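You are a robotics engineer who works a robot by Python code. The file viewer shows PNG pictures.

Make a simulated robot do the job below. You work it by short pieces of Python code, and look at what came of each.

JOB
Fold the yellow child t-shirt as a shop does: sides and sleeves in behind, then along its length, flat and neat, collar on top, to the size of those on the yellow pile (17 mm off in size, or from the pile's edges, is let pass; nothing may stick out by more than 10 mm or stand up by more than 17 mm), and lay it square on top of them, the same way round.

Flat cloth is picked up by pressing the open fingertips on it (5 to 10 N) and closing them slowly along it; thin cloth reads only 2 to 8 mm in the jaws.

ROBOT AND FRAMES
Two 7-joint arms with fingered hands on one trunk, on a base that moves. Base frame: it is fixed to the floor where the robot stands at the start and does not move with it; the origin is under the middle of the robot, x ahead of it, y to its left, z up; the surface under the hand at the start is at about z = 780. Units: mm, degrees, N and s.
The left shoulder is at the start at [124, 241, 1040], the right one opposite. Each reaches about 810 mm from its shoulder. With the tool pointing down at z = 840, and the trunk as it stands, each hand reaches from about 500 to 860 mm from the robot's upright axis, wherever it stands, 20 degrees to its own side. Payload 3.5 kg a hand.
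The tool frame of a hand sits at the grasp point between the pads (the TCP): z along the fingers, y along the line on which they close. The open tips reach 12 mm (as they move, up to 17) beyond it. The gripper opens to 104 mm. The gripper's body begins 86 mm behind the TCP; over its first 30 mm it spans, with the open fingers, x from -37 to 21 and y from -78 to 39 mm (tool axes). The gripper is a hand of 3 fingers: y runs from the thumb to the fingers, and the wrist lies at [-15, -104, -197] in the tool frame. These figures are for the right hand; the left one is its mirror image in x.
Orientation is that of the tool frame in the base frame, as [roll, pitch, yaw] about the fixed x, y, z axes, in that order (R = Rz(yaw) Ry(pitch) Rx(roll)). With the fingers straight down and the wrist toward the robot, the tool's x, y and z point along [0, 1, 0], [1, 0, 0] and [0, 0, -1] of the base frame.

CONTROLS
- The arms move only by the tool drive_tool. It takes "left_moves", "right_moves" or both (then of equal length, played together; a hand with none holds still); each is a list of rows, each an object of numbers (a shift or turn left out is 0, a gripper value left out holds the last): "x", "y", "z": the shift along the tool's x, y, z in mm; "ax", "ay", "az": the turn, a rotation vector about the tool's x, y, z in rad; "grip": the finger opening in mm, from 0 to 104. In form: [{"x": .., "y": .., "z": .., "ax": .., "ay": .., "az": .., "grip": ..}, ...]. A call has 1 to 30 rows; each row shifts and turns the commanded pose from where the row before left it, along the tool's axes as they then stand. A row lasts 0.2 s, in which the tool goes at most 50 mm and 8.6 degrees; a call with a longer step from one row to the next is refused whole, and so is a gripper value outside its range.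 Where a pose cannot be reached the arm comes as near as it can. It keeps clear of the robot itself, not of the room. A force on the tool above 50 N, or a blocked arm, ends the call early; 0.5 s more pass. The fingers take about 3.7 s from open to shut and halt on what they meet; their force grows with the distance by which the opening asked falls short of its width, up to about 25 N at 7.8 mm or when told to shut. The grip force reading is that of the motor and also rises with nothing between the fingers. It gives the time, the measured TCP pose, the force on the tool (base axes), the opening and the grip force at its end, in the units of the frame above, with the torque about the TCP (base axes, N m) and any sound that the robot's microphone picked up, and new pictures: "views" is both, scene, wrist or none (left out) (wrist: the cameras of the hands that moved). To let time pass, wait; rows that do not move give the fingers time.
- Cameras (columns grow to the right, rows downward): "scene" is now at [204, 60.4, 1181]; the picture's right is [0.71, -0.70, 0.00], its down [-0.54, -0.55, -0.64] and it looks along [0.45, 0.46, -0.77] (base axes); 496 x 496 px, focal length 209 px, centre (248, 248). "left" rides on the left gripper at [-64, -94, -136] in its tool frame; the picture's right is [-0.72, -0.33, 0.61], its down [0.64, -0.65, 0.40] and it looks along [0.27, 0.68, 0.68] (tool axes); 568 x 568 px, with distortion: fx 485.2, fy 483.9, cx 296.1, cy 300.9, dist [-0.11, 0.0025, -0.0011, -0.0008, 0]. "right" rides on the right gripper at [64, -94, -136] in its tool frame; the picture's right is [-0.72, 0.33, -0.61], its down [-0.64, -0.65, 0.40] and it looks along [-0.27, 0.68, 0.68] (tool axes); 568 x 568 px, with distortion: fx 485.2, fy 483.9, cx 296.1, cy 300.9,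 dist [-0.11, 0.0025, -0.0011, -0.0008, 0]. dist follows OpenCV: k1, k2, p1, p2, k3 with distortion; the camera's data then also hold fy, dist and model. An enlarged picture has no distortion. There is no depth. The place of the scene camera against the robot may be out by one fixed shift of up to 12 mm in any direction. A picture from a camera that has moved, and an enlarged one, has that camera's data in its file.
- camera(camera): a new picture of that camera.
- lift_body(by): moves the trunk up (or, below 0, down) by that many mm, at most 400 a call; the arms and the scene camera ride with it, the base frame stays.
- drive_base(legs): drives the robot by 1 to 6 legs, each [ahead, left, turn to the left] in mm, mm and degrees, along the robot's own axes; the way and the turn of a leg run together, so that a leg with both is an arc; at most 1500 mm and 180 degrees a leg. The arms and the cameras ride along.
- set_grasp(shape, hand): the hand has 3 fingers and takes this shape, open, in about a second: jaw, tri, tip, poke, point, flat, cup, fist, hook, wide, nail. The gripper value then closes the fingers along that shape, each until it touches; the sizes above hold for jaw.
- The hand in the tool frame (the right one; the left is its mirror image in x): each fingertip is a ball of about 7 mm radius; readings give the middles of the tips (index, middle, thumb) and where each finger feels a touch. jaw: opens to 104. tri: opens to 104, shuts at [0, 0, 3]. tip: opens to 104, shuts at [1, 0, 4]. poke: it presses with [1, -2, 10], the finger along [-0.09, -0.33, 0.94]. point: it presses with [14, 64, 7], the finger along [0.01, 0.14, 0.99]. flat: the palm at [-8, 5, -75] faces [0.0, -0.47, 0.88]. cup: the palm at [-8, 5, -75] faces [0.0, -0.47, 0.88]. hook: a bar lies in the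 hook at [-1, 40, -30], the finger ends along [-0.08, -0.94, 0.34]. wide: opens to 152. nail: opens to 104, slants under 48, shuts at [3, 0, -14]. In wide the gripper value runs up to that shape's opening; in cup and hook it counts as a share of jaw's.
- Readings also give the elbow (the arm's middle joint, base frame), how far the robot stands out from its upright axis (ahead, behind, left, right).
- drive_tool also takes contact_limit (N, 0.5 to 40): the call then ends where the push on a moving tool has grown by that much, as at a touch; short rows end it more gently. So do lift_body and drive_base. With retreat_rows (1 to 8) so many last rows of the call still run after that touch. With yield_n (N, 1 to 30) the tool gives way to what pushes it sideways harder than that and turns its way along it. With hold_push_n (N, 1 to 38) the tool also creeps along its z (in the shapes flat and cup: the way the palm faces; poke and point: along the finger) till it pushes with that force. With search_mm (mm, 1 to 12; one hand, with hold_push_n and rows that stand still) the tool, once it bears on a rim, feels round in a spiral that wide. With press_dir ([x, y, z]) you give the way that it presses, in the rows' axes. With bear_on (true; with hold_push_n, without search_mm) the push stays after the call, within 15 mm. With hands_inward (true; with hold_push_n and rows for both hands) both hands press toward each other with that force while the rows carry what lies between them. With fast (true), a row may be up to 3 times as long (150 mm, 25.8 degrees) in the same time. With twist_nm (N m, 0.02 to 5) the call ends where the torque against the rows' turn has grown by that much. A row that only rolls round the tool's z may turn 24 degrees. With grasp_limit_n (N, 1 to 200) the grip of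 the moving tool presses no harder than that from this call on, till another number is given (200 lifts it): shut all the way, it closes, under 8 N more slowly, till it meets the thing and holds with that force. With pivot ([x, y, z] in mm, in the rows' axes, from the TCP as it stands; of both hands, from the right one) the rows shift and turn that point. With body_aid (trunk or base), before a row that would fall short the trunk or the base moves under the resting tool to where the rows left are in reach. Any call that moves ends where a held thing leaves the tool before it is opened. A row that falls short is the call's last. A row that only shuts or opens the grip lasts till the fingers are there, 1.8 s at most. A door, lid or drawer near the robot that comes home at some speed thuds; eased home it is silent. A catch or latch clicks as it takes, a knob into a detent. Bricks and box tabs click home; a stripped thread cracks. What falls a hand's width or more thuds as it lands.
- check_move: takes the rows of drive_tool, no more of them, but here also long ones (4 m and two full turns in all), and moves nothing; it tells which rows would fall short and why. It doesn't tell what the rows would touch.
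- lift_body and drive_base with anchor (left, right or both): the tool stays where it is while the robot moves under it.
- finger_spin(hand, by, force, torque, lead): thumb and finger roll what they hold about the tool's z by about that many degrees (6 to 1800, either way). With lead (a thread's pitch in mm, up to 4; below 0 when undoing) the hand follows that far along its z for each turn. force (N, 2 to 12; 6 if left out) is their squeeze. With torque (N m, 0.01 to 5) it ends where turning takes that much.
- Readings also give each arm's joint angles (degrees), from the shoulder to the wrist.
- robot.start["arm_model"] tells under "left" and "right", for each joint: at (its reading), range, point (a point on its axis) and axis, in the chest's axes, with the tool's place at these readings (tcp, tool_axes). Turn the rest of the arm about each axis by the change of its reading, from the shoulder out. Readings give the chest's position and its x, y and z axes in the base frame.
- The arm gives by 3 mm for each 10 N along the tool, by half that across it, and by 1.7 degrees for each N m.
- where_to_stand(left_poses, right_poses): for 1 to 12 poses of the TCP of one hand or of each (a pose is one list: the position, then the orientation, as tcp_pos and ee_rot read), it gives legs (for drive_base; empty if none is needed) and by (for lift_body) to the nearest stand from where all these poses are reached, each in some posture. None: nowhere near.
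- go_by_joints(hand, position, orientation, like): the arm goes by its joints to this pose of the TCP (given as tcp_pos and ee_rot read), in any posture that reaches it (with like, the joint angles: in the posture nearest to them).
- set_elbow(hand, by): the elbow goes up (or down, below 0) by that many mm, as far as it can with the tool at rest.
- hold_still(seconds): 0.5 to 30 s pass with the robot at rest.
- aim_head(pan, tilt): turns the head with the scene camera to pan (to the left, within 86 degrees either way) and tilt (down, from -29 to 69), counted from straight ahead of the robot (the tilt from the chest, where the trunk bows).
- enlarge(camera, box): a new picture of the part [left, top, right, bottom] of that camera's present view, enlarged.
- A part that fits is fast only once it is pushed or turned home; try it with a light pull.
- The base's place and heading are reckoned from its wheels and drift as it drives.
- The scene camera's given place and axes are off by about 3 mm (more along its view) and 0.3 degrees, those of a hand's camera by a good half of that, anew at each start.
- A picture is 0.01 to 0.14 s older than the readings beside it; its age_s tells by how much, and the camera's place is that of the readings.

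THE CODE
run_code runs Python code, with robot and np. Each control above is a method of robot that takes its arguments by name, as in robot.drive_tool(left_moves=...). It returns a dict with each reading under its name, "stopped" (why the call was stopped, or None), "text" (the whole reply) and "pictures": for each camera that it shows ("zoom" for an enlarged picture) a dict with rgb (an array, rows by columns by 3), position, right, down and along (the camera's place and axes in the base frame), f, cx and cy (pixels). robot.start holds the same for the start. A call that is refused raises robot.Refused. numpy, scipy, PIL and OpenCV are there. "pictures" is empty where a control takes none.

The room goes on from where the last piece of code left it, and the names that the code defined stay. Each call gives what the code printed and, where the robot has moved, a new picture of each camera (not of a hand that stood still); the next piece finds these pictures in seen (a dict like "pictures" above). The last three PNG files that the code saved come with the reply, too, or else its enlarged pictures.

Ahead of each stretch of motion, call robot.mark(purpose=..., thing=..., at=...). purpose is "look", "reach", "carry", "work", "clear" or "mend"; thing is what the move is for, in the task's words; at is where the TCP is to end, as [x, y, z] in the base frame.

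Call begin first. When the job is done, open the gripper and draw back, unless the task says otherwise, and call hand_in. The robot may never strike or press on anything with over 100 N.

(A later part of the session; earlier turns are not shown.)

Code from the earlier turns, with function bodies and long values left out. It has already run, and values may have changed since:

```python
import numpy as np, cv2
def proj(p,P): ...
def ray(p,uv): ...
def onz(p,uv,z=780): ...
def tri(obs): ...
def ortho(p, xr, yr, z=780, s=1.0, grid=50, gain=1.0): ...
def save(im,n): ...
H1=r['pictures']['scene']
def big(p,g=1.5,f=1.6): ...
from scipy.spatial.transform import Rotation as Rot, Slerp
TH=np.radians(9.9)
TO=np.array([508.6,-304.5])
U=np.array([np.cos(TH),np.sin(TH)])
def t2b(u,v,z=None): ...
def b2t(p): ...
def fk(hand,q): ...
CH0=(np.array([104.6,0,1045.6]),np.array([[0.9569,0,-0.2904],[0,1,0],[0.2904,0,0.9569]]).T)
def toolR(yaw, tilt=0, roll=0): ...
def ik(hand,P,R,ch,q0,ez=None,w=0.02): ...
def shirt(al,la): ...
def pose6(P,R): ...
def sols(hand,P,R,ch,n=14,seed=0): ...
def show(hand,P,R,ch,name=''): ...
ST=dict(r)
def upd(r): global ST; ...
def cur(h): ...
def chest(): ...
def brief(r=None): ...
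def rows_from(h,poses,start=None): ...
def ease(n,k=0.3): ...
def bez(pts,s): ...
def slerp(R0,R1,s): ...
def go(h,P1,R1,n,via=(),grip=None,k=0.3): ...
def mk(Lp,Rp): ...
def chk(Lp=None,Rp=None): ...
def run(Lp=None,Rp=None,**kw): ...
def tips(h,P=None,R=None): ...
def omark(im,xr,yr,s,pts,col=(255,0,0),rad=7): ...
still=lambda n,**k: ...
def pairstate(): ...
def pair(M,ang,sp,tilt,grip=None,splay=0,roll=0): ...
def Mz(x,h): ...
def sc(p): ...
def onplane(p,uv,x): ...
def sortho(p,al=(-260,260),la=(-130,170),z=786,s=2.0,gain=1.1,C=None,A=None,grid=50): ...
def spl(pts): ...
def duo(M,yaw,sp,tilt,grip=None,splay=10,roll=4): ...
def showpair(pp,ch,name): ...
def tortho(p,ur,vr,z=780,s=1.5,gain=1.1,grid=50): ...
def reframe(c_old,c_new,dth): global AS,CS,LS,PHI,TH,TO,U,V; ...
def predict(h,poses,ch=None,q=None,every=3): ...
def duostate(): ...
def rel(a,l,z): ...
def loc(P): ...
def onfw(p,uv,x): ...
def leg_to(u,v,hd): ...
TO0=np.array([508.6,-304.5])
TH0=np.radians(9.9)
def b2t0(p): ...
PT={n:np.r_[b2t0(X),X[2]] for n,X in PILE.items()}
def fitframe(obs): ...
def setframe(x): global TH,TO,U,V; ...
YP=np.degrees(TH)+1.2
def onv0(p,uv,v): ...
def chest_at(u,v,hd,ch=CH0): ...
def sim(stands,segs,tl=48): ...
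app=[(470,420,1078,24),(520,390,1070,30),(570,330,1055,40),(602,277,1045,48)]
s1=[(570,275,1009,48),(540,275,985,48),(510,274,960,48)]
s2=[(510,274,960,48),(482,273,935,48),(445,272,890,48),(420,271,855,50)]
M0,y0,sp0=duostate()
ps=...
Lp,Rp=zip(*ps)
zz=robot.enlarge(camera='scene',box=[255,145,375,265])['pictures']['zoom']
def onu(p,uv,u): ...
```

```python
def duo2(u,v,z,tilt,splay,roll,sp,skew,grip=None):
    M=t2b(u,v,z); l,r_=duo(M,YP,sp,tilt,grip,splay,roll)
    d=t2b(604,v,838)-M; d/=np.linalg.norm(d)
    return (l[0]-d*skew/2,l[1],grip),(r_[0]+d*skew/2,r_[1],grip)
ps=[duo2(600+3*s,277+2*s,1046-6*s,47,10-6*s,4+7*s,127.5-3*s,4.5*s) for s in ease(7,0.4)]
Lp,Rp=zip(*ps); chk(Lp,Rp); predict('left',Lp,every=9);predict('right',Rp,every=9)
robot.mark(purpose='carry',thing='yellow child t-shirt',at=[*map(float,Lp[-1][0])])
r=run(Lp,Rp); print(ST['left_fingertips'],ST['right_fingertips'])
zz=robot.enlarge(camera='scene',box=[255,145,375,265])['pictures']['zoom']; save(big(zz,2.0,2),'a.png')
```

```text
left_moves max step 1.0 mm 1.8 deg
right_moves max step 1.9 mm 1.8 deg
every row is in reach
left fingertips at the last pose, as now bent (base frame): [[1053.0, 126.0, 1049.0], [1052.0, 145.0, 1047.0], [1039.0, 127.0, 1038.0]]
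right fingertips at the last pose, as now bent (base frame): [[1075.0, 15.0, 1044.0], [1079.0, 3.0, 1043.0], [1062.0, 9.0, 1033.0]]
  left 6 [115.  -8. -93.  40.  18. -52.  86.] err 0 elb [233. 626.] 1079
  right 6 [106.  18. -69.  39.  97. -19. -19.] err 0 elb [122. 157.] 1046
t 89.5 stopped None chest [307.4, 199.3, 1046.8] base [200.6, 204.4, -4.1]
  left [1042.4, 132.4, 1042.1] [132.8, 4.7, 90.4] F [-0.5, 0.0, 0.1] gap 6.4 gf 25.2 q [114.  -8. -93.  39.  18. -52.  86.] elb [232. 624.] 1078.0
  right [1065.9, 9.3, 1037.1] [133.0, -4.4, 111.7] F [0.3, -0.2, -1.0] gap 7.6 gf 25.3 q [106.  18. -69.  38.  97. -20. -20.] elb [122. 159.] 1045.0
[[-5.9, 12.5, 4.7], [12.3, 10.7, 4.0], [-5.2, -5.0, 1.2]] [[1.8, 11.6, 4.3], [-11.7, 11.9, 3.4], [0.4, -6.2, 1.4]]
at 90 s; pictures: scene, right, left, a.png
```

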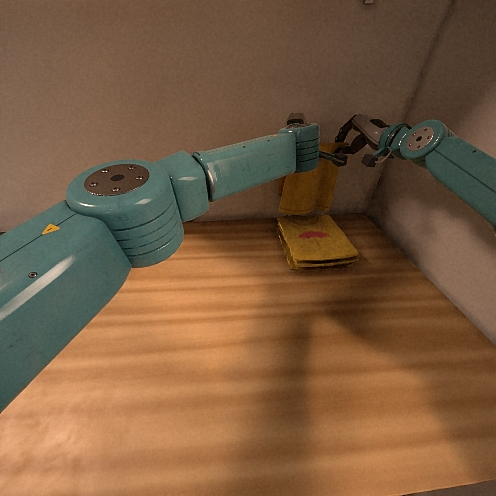

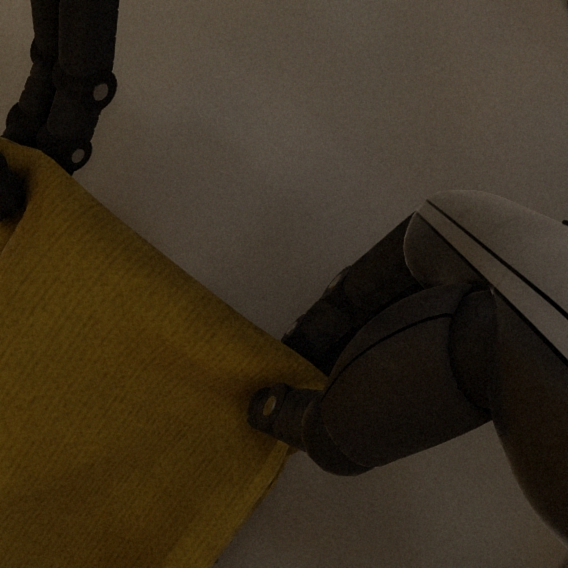

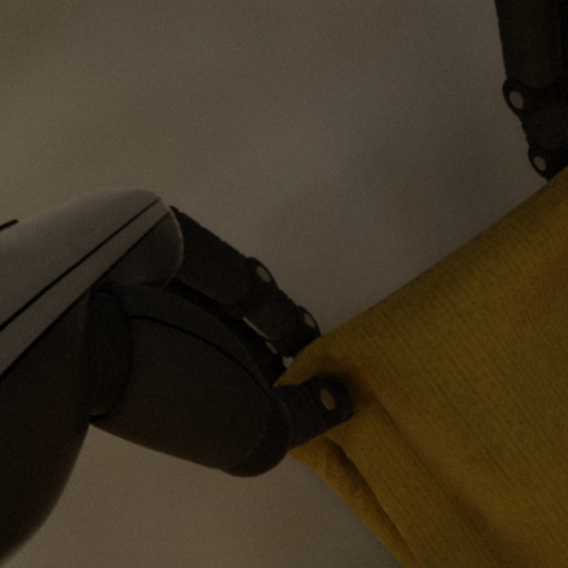

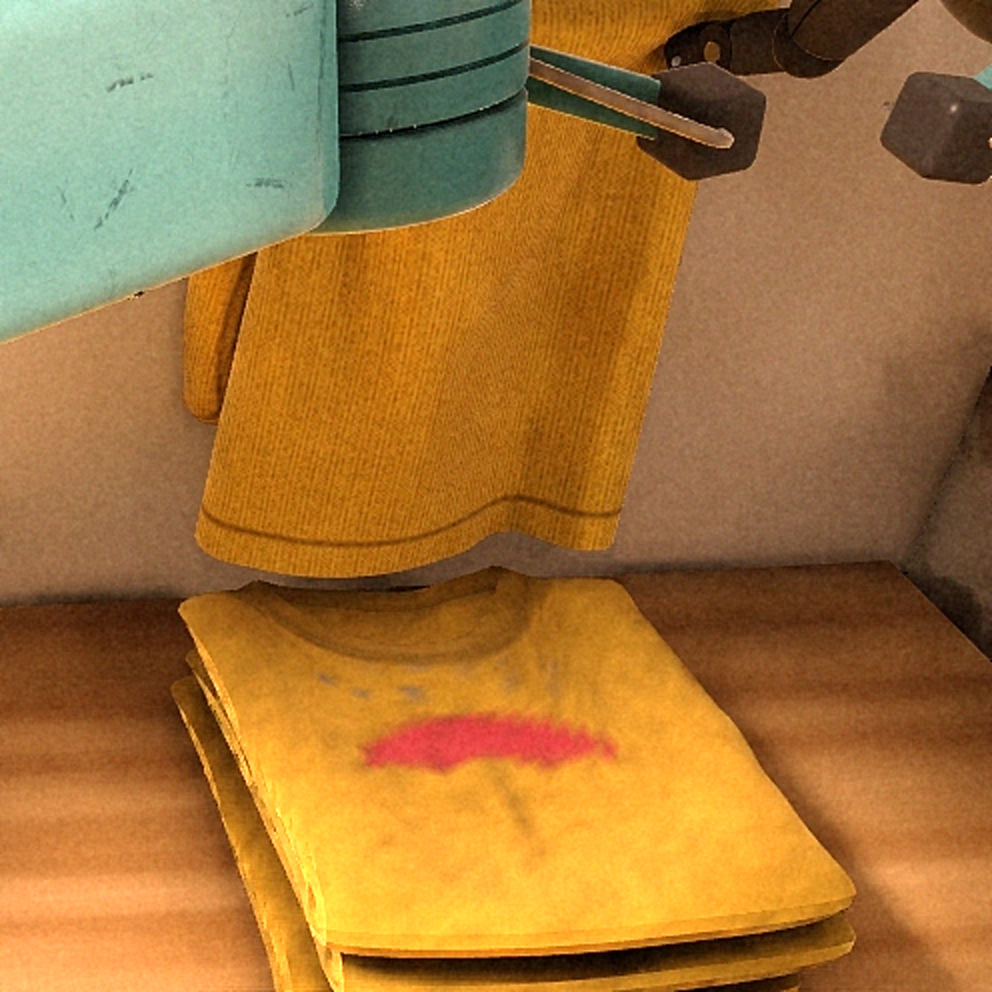

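```python
for n,uv in dict(hemL=(196,540),hemLow=(330,577),hemW=(507,531),hemR=(613,547),backL=(185,405)).items():
    print(n,[onu(zz,np.array(uv)/2,u) for u in(585,600,615,640,670)])
ps=[duo2(603+2*s,279+1*s,1040,47,4+3*s,11-4.5*s,124.5+2.5*s,4.5) for s in ease(5,0.4)]
Lp,Rp=zip(*ps)
robot.mark(purpose='carry',thing='yellow child t-shirt',at=[*map(float,Lp[-1][0])])
r=run(Lp,Rp); print(ST['left_fingertips'],ST['right_fingertips'])
zz=robot.enlarge(camera='scene',box=[255,145,375,265])['pictures']['zoom']; save(big(zz,2.0,2),'a.png')
```

```text
hemL [array([585. , 361.6, 867.5]), array([600. , 357.6, 858.7]), array([615. , 353.6, 849.9]), array([640. , 346.8, 835.2]), array([670. , 338.7, 817.6])]
hemLow [array([585. , 307.1, 848.2]), array([600. , 301.6, 838.8]), array([615. , 296.1, 829.5]), array([640., 287., 814.]), array([670. , 276. , 795.4])]
hemW [array([585. , 240.1, 864.6]), array([600. , 232.8, 855.7]), array([615. , 225.5, 846.8]), array([640. , 213.4, 832. ]), array([670. , 198.8, 814.2])]
hemR [array([585. , 195.5, 855. ]), array([600. , 187.1, 845.9]), array([615. , 178.6, 836.8]), array([640. , 164.5, 821.5]), array([670. , 147.5, 803.3])]
backL [array([585. , 370.9, 922.6]), array([600. , 367.1, 915.3]), array([615. , 363.3, 908. ]), array([640. , 357. , 895.7]), array([670. , 349.4, 881.1])]
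t 91.4 stopped None chest [307.3, 199.1, 1046.8] base [200.6, 204.4, -4.1]
  left [1042.9, 133.7, 1042.9] [133.4, -0.5, 91.3] F [-0.6, -0.3, -0.3] gap 6.4 gf 24.7 q [115. -11. -93.  35.  20. -52.  79.] elb [226. 612.] 1080.0
  right [1067.1, 9.8, 1038.4] [133.7, 0.4, 110.8] F [-0.2, -0.5, -1.1] gap 7.6 gf 24.6 q [107.  18. -73.  39.  91. -18. -15.] elb [122. 158.] 1052.0
[[-5.9, 12.5, 4.7], [12.3, 10.7, 4.0], [-5.2, -5.0, 1.2]] [[1.8, 11.6, 4.3], [-11.7, 11.9, 3.4], [0.4, -6.2, 1.4]]
at 92 s; pictures: scene, right, left, a.png
```

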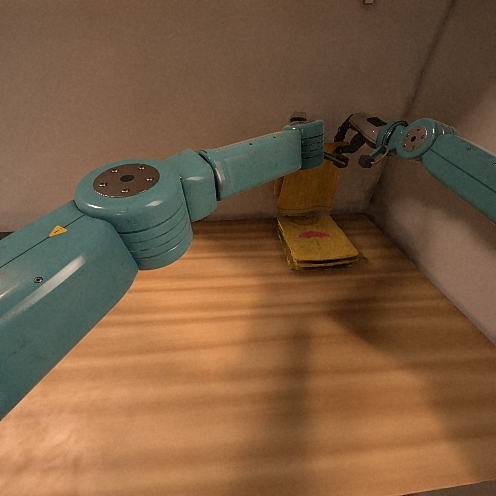

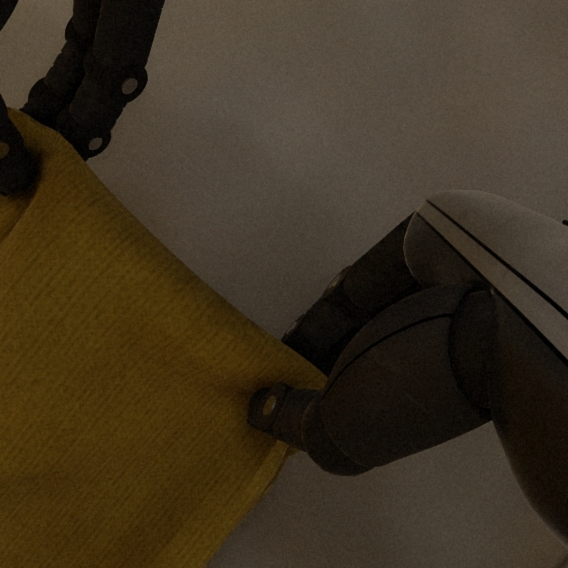

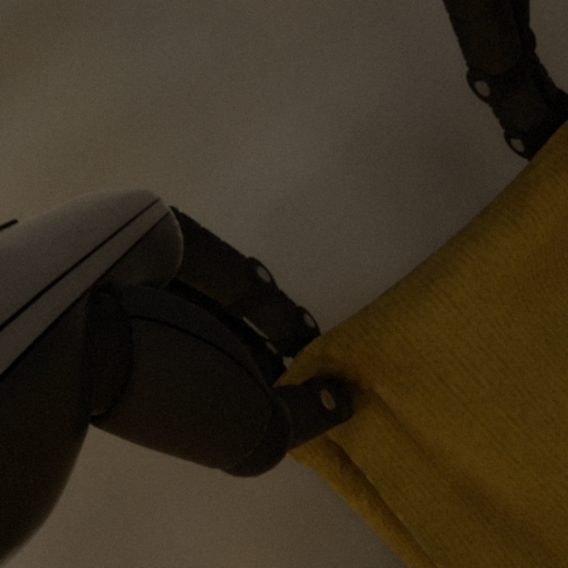

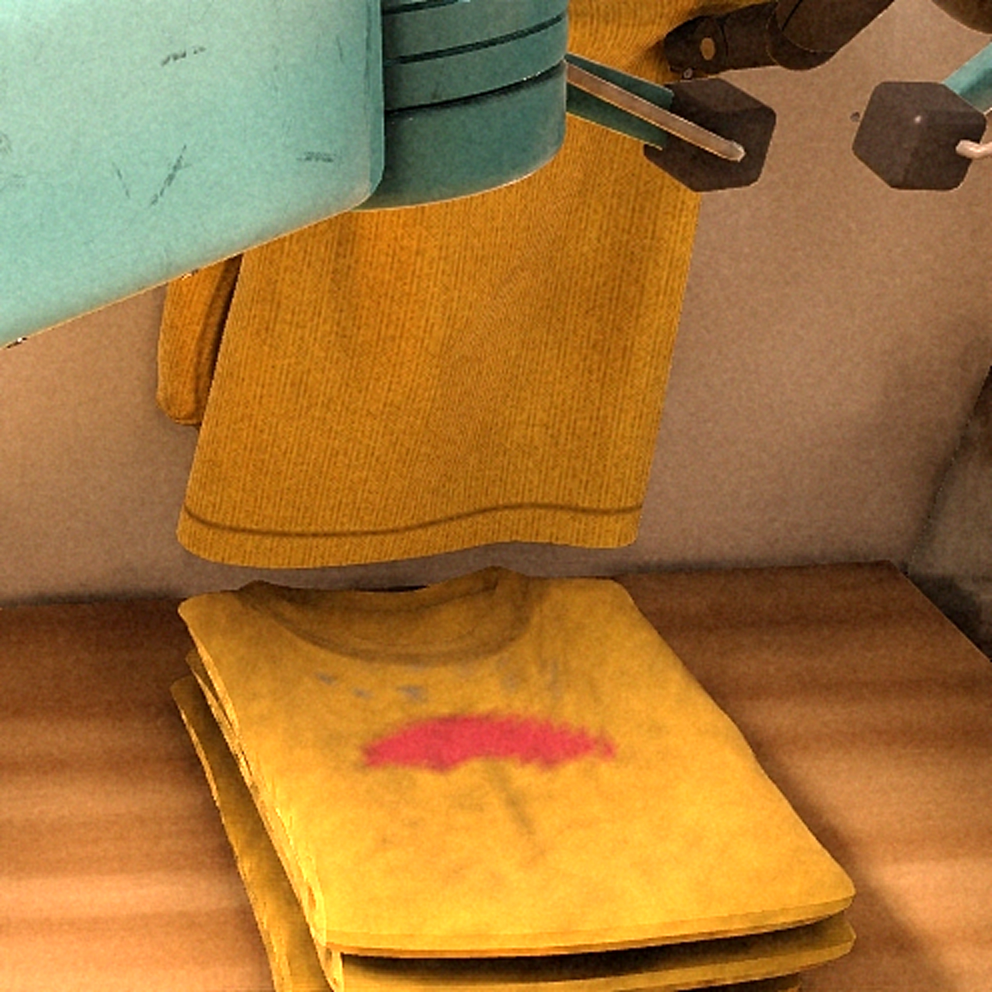

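```python
f=spl([(605,280,1040),(605,281,1030),(602,282,1020),(591,282,1008),(573,281,996),(557,280,986)])
ps=[duo2(*f(s),47,7,6.5,127,4.5) for s in ease(12,0.3)]
Lp,Rp=zip(*ps); chk(Lp,Rp); q=predict('right',Rp,every=4)
robot.mark(purpose='carry',thing='yellow child t-shirt',at=[*map(float,Lp[-1][0])])
r=run(Lp,Rp); print(ST['left_fingertips'],ST['right_fingertips'],r['stands out'])
zz=robot.enlarge(camera='scene',box=[255,145,375,265])['pictures']['zoom']; save(big(zz,2.0,2),'a.png')
```

```text
left_moves max step 8.4 mm 0.2 deg
right_moves max step 8.3 mm 0.5 deg
every row is in reach
left fingertips at the last pose, as now bent (base frame): [[1006.0, 120.0, 994.0], [1005.0, 139.0, 993.0], [992.0, 122.0, 983.0]]
right fingertips at the last pose, as now bent (base frame): [[1030.0, 8.0, 990.0], [1033.0, -5.0, 990.0], [1017.0, 1.0, 979.0]]
  right 3 [106.  21. -77.  44.  85. -15.  -5.] err 0 elb [117. 147.] 1041
  right 7 [100.  28. -72.  59.  59. -16.  17.] err 0 elb [ 96. 116.] 1017
  right 11 [ 95.  31. -68.  67.  50. -19.  24.] err 0 elb [ 81. 101.] 998
t 95.0 stopped None chest [307.3, 199.2, 1047.0] base [200.6, 204.4, -4.1]
  left [995.2, 126.3, 988.0] [133.4, -0.6, 91.4] F [-0.4, 0.2, 0.4] gap 6.4 gf 25.1 q [110.  -2. -95.  60.  12. -67.  90.] elb [247. 651.] 1058.0
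  right [1020.8, 2.6, 983.7] [133.3, 0.5, 110.3] F [0.3, -0.5, -0.4] gap 7.6 gf 25.0 q [ 97.  32. -71.  67.  47. -18.  29.] elb [81. 99.] 1004.0
[[-5.9, 12.5, 4.7], [12.3, 10.7, 4.0], [-5.2, -5.0, 1.2]] [[1.8, 11.6, 4.3], [-11.7, 11.9, 3.4], [0.4, -6.2, 1.4]] [860.0, 240.0, 300.0, 450.0]
at 95 s; pictures: scene, right, left, a.png
```

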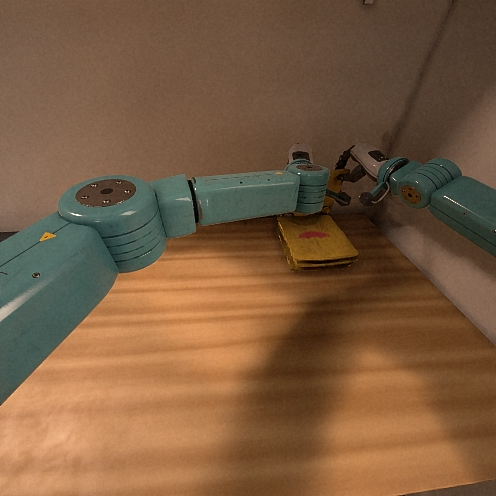

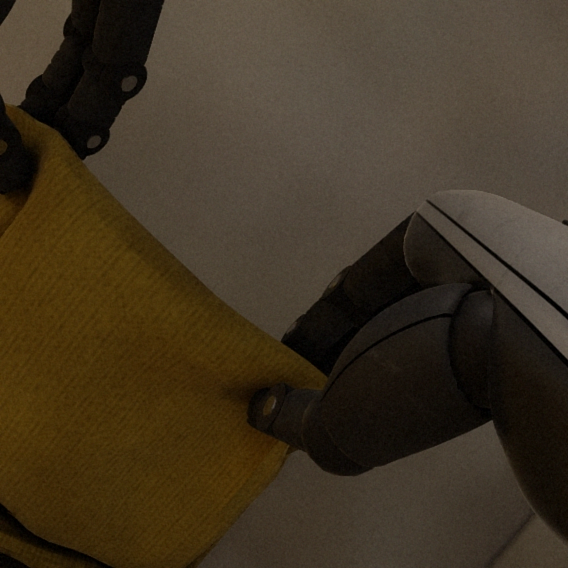

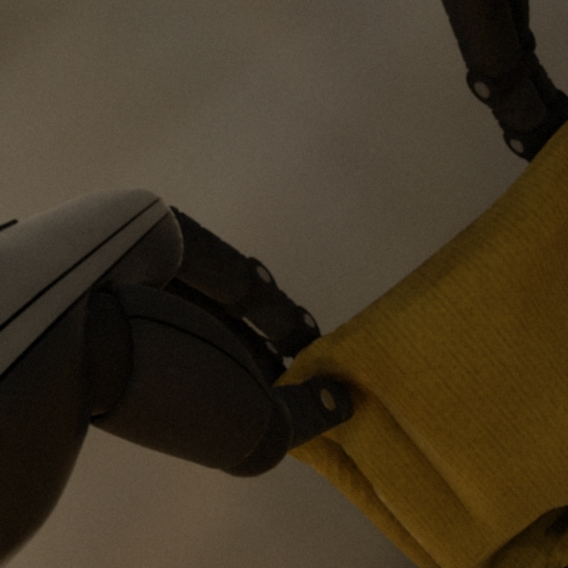

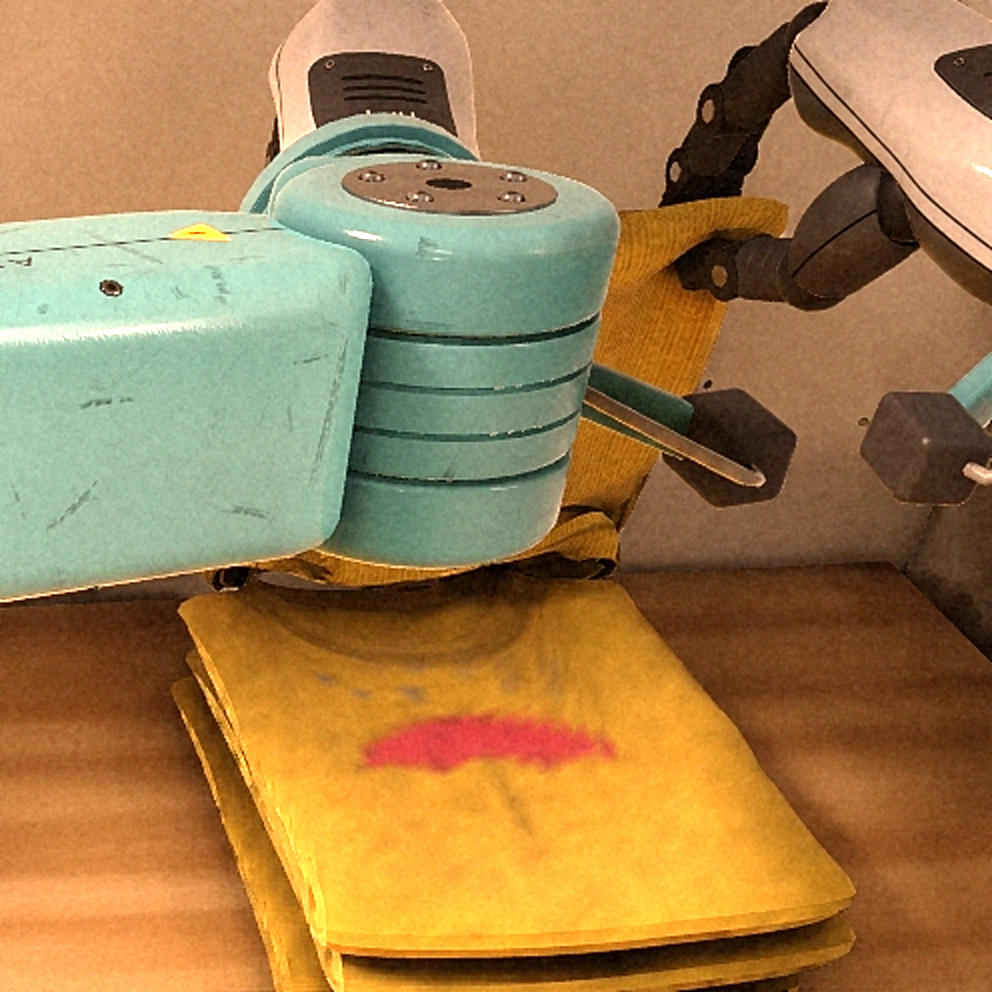

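```python
def gam(p,f=1.6,g=0.6,k=1.0):
    im=cv2.resize(p['rgb'],None,fx=f,fy=f,interpolation=cv2.INTER_CUBIC).astype(float); im=cv2.GaussianBlur(im,(0,0),0.8)
    m=np.percentile(im,99); return (np.clip(im/m*k,0,1)**g*255).astype(np.uint8)
zs=robot.enlarge(camera='scene',box=[268,180,348,260])['pictures']['zoom']; save(gam(zs,2.4,0.7),'a.png')
zl=robot.enlarge(camera='left',box=[330,330,568,568])['pictures']['zoom']
zr=robot.enlarge(camera='right',box=[0,330,238,568])['pictures']['zoom']
save(np.hstack([gam(zl,1.3),gam(zr,1.3)]),'b.png')
```

```text
at 95 s; pictures: a.png, b.png
```

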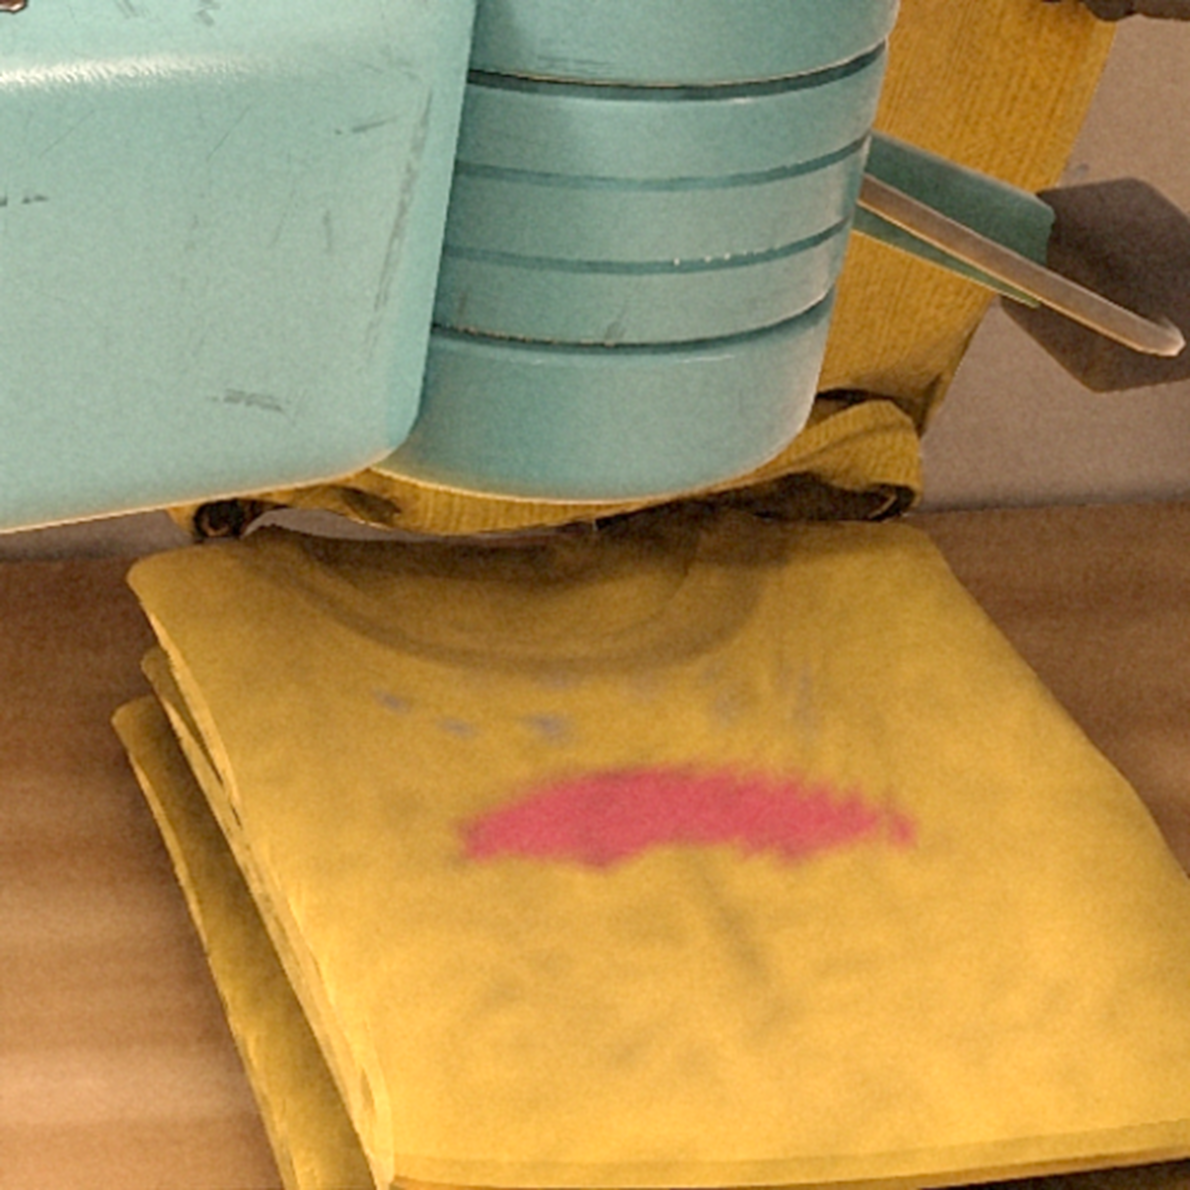

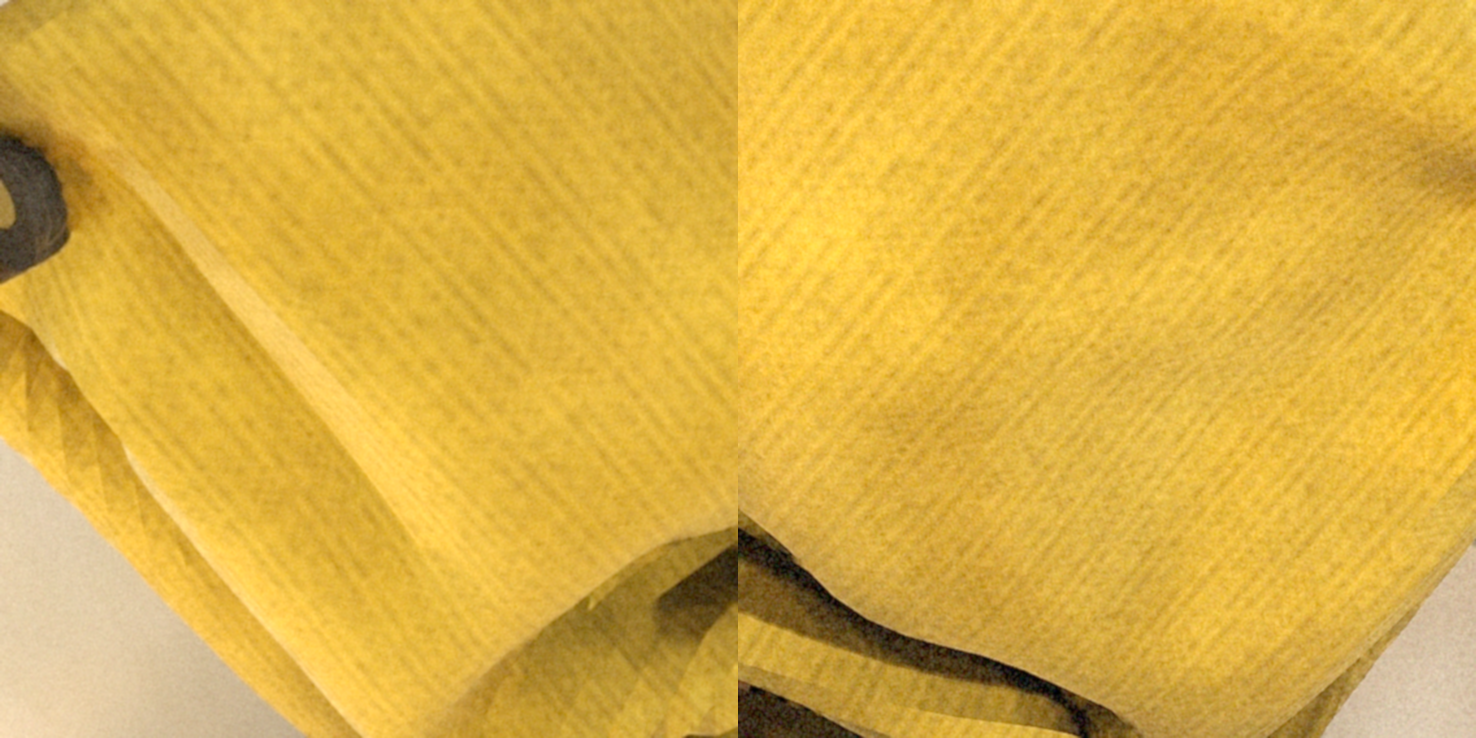

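```python
ps=[duo2(557+5*s,280,986+33*s,47,7,6.5,127,4.5) for s in ease(8,0.35)]
Lp,Rp=zip(*ps)
robot.mark(purpose='mend',thing='yellow child t-shirt',at=[*map(float,Lp[-1][0])])
r=run(Lp,Rp); print(ST['left_fingertips'],ST['right_fingertips'],r['stands out'])
zs=robot.enlarge(camera='scene',box=[262,165,357,260])['pictures']['zoom']; save(gam(zs,2.2,0.7),'a.png')
```

```text
t 97.1 stopped None chest [307.4, 199.1, 1046.8] base [200.6, 204.4, -4.1]
  left [1000.3, 127.0, 1021.5] [133.4, -0.5, 91.3] F [-0.7, -0.2, -0.3] gap 6.4 gf 25.2 q [113.  -3. -93.  57.  15. -66.  86.] elb [244. 648.] 1074.0
  right [1025.0, 2.2, 1016.9] [133.3, 0.5, 110.3] F [-0.4, -0.1, -1.0] gap 7.6 gf 25.2 q [104.  31. -78.  65.  54. -17.  28.] elb [ 85. 100.] 1036.0
[[-5.9, 12.5, 4.7], [12.3, 10.7, 4.0], [-5.2, -5.0, 1.2]] [[1.8, 11.6, 4.3], [-11.7, 11.9, 3.4], [0.4, -6.2, 1.4]] [860.0, 240.0, 300.0, 440.0]
at 97 s; pictures: scene, right, left, a.png
```

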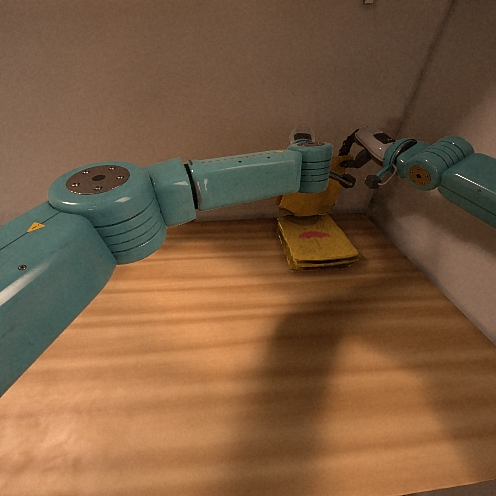

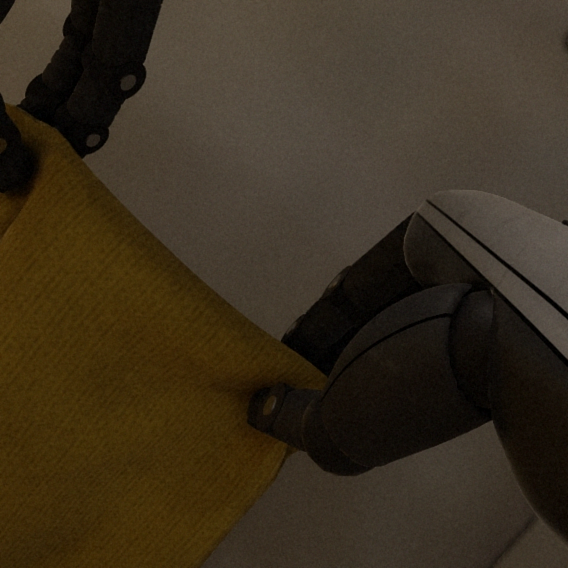

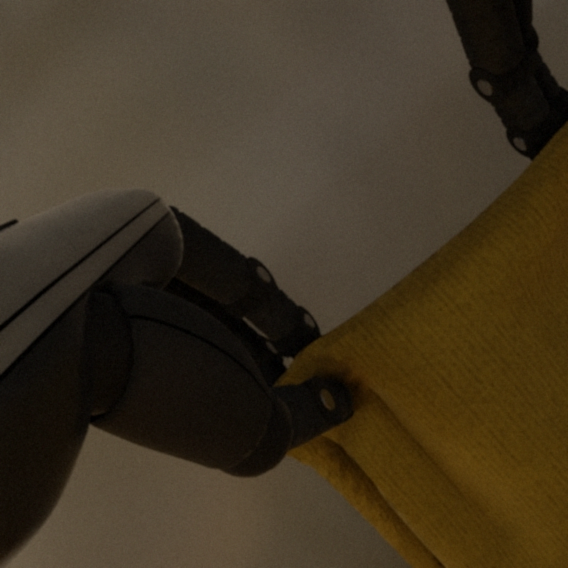

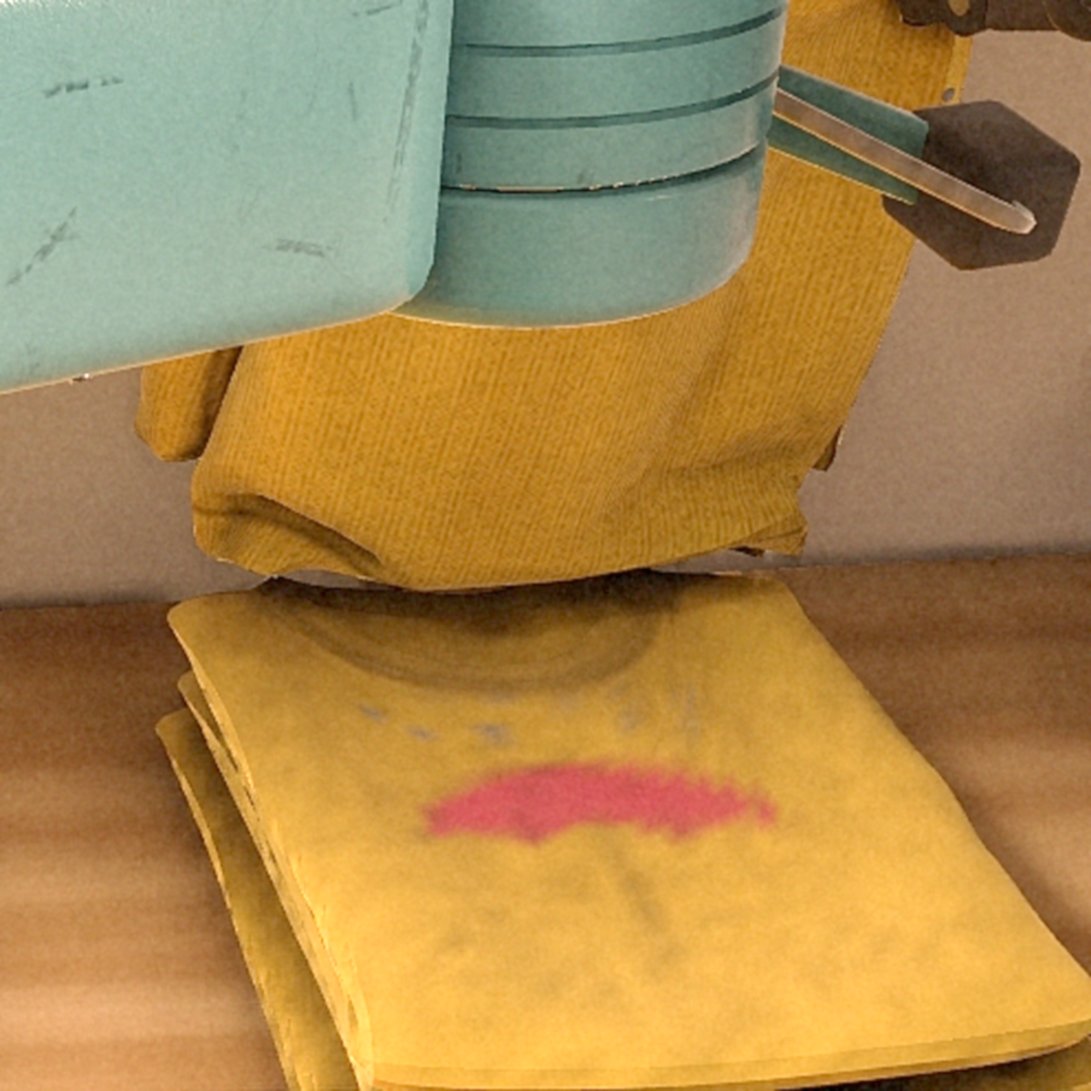

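```python
for n,uv in dict(knee=(420,592),kneeL=(205,555),cornerR=(803,548),kinkR=(803,480),backL=(140,430),backR=(840,440)).items():
    print(n,[onu(zs,np.array(uv)/2.2,u) for u in(550,565,580,600,630)])
lg=leg_to(-218,595,-17.3); print(lg)
robot.mark(purpose='mend',thing='yellow child t-shirt',at=[*map(float,cur('left')[0])])
r=upd(robot.drive_base(legs=[lg])); brief(r); print(b2t(r['robot x, y, heading'][:2]),r['stands out'])
zs=robot.enlarge(camera='scene',box=[262,172,362,272])['pictures']['zoom']; save(gam(zs,2.2,0.7),'a.png')
```

```text
knee [array([550. , 307.7, 863.1]), array([565. , 301.9, 853.6]), array([580. , 296. , 844.1]), array([600. , 288.2, 831.4]), array([630. , 276.6, 812.4])]
kneeL [array([550. , 366.7, 877.7]), array([565. , 362.6, 868.6]), array([580. , 358.4, 859.6]), array([600. , 352.9, 847.4]), array([630. , 344.5, 829.2])]
cornerR [array([550. , 205.2, 870.5]), array([565. , 196.4, 861.2]), array([580. , 187.6, 851.9]), array([600. , 176. , 839.5]), array([630. , 158.4, 820.9])]
kinkR [array([550. , 210.6, 891. ]), array([565. , 202. , 882.2]), array([580. , 193.4, 873.5]), array([600. , 182. , 861.9]), array([630. , 164.8, 844.4])]
backL [array([550. , 386.7, 914.3]), array([565. , 383.1, 906.3]), array([580. , 379.5, 898.2]), array([600. , 374.7, 887.5]), array([630. , 367.5, 871.4])]
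backR [array([550. , 203.8, 902.1]), array([565. , 195. , 893.7]), array([580. , 186.2, 885.3]), array([600. , 174.5, 874.1]), array([630. , 156.9, 857.2])]
[-13.774757774807169, 37.363594985479274, -3.431955764081403]
t 98.6 stopped None chest [296.1, 232.0, 1046.8] base [192.7, 244.3, -7.0]
  left [983.8, 120.5, 1021.5] [133.4, -0.6, 88.1] F [-1.0, -0.1, 0.1] gap 6.4 gf 24.8 q [113.  -3. -93.  57.  15. -66.  86.] elb [244. 663.] 1074.0
  right [1001.4, -5.6, 1017.1] [133.2, 0.5, 107.1] F [-0.3, 0.1, -0.6] gap 7.6 gf 25.0 q [104.  31. -78.  65.  54. -17.  28.] elb [ 54. 124.] 1036.0
[-215.8  596. ] [860.0, 240.0, 300.0, 440.0]
at 99 s; pictures: scene, right, left, a.png
```

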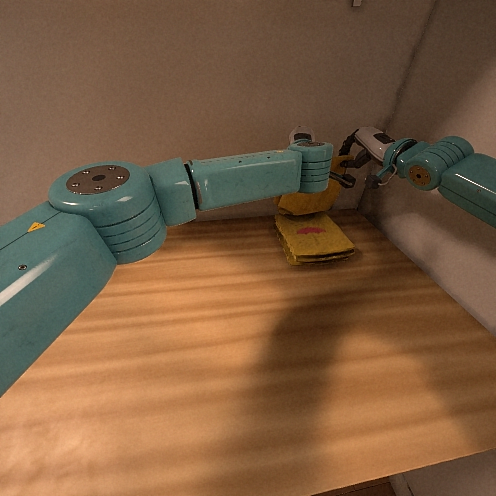

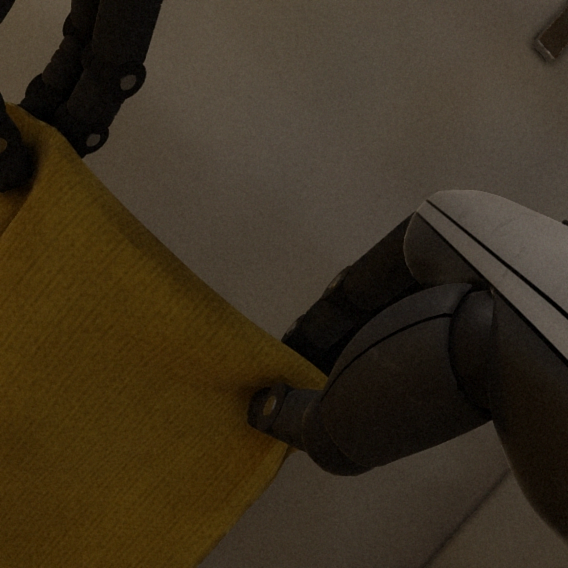

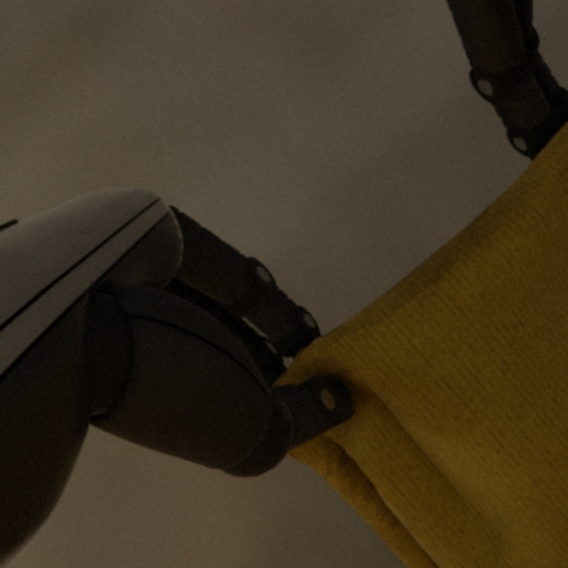

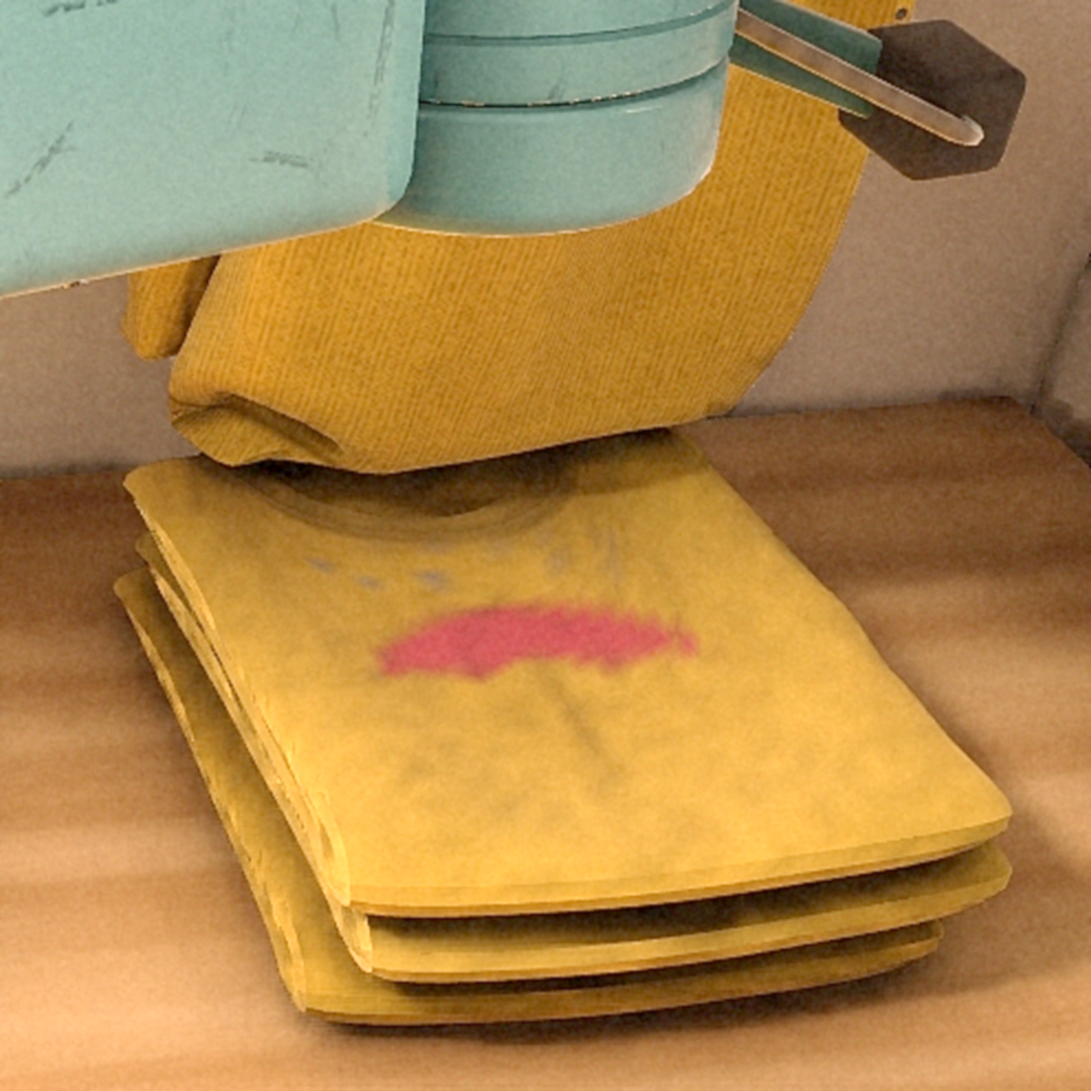

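```python
obs=[(zs,np.array(uv)/2.2,PT[n]) for n,uv in dict(topNL=(350,903),topNR=(1011,812),topFL=(124,481),botNL=(303,1012),botNR=(942,935),midNL=(370,968),midNR=(1011,872),umbR=(697,648),umbL=(378,665),drop=(432,580),tFR=(1008,398)).items()]
print(TO,np.degrees(TH)); x=fitframe(obs); setframe(x); YP=np.degrees(TH)+1.2
print('base',b2t(ST['robot x, y, heading'][:2]),ST['robot x, y, heading'][2]-np.degrees(TH))
M0,y0,sp0=duostate(); t0=b2t(M0); print(t0,M0[2],y0-np.degrees(TH))
tgt=duo2(590,280,1036,47,7,6.5,127,4.5)
Lp=go('left',tgt[0][0],tgt[0][1],9,via=[cur('left')[0]+[5,0,24]]);Rp=go('right',tgt[1][0],tgt[1][1],9,via=[cur('right')[0]+[5,0,24]])
chk(Lp,Rp); predict('left',Lp,every=9);q=predict('right',Rp,every=9)
```

```text
[ 506.5 -306.4] 9.768044235918598
fit [ 507.8 -307.3] 9.941322215277738 res [ 0.4 -0.4 -0.8  0.6 -0.5  0.4 -1.1  0.3 -0.1 -0.4  0.5  0.   0.3 -0.3  1.   0.3  0.7 -1.3  0.7 -0.4 -1.1  1.3]
base [-215.2  597.7] -16.941322215277737
[540.5 275.6] 1019.3 -1.995777437394553
left_moves max step 9.2 mm 0.5 deg
right_moves max step 10.8 mm 0.5 deg
every row is in reach
left fingertips at the last pose, as now bent (base frame): [[1040.0, 126.0, 1044.0], [1038.0, 145.0, 1044.0], [1026.0, 127.0, 1034.0]]
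right fingertips at the last pose, as now bent (base frame): [[1063.0, 14.0, 1039.0], [1066.0, 1.0, 1039.0], [1050.0, 7.0, 1028.0]]
  left 8 [114. -13. -92.  31.  17. -54.  79.] err 0 elb [219. 618.] 1075
  right 8 [106.  11. -60.  25. 105. -24. -43.] err 0 elb [111. 214.] 1051
at 99 s; pictures: scene
```

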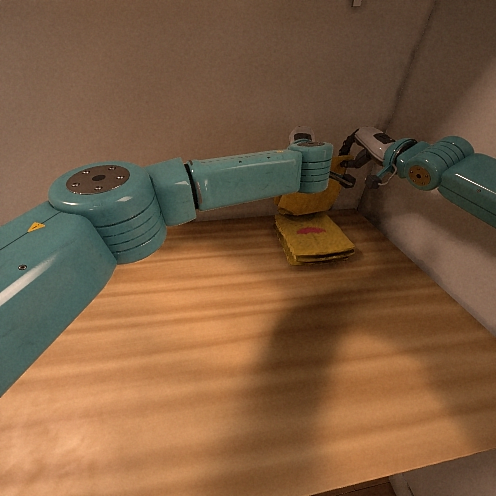

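```python
robot.mark(purpose='mend',thing='yellow child t-shirt',at=[*map(float,Lp[-1][0])])
r=run(Lp,Rp); print(ST['left_fingertips'],ST['right_fingertips'],r['stands out'])
zs=robot.enlarge(camera='scene',box=[258,160,358,260])['pictures']['zoom']; save(gam(zs,2.2,0.7),'a.png')
```

```text
t 101.2 stopped None chest [296.3, 232.0, 1046.8] base [192.6, 244.5, -7.0]
  left [1028.5, 132.7, 1037.6] [133.5, -0.6, 91.5] F [-1.1, -0.5, 0.3] gap 6.4 gf 23.8 q [113. -12. -91.  32.  16. -54.  79.] elb [220. 620.] 1074.0
  right [1053.1, 8.1, 1033.2] [133.5, 0.6, 110.5] F [-0.3, -0.3, -0.4] gap 7.6 gf 25.2 q [106.  11. -63.  26. 108. -23. -42.] elb [110. 211.] 1052.0
[[-5.9, 12.5, 4.7], [12.3, 10.7, 4.0], [-5.2, -5.0, 1.2]] [[1.8, 11.6, 4.3], [-11.7, 11.9, 3.4], [0.4, -6.2, 1.4]] [910.0, 240.0, 300.0, 340.0]
at 102 s; pictures: scene, right, left, a.png
```

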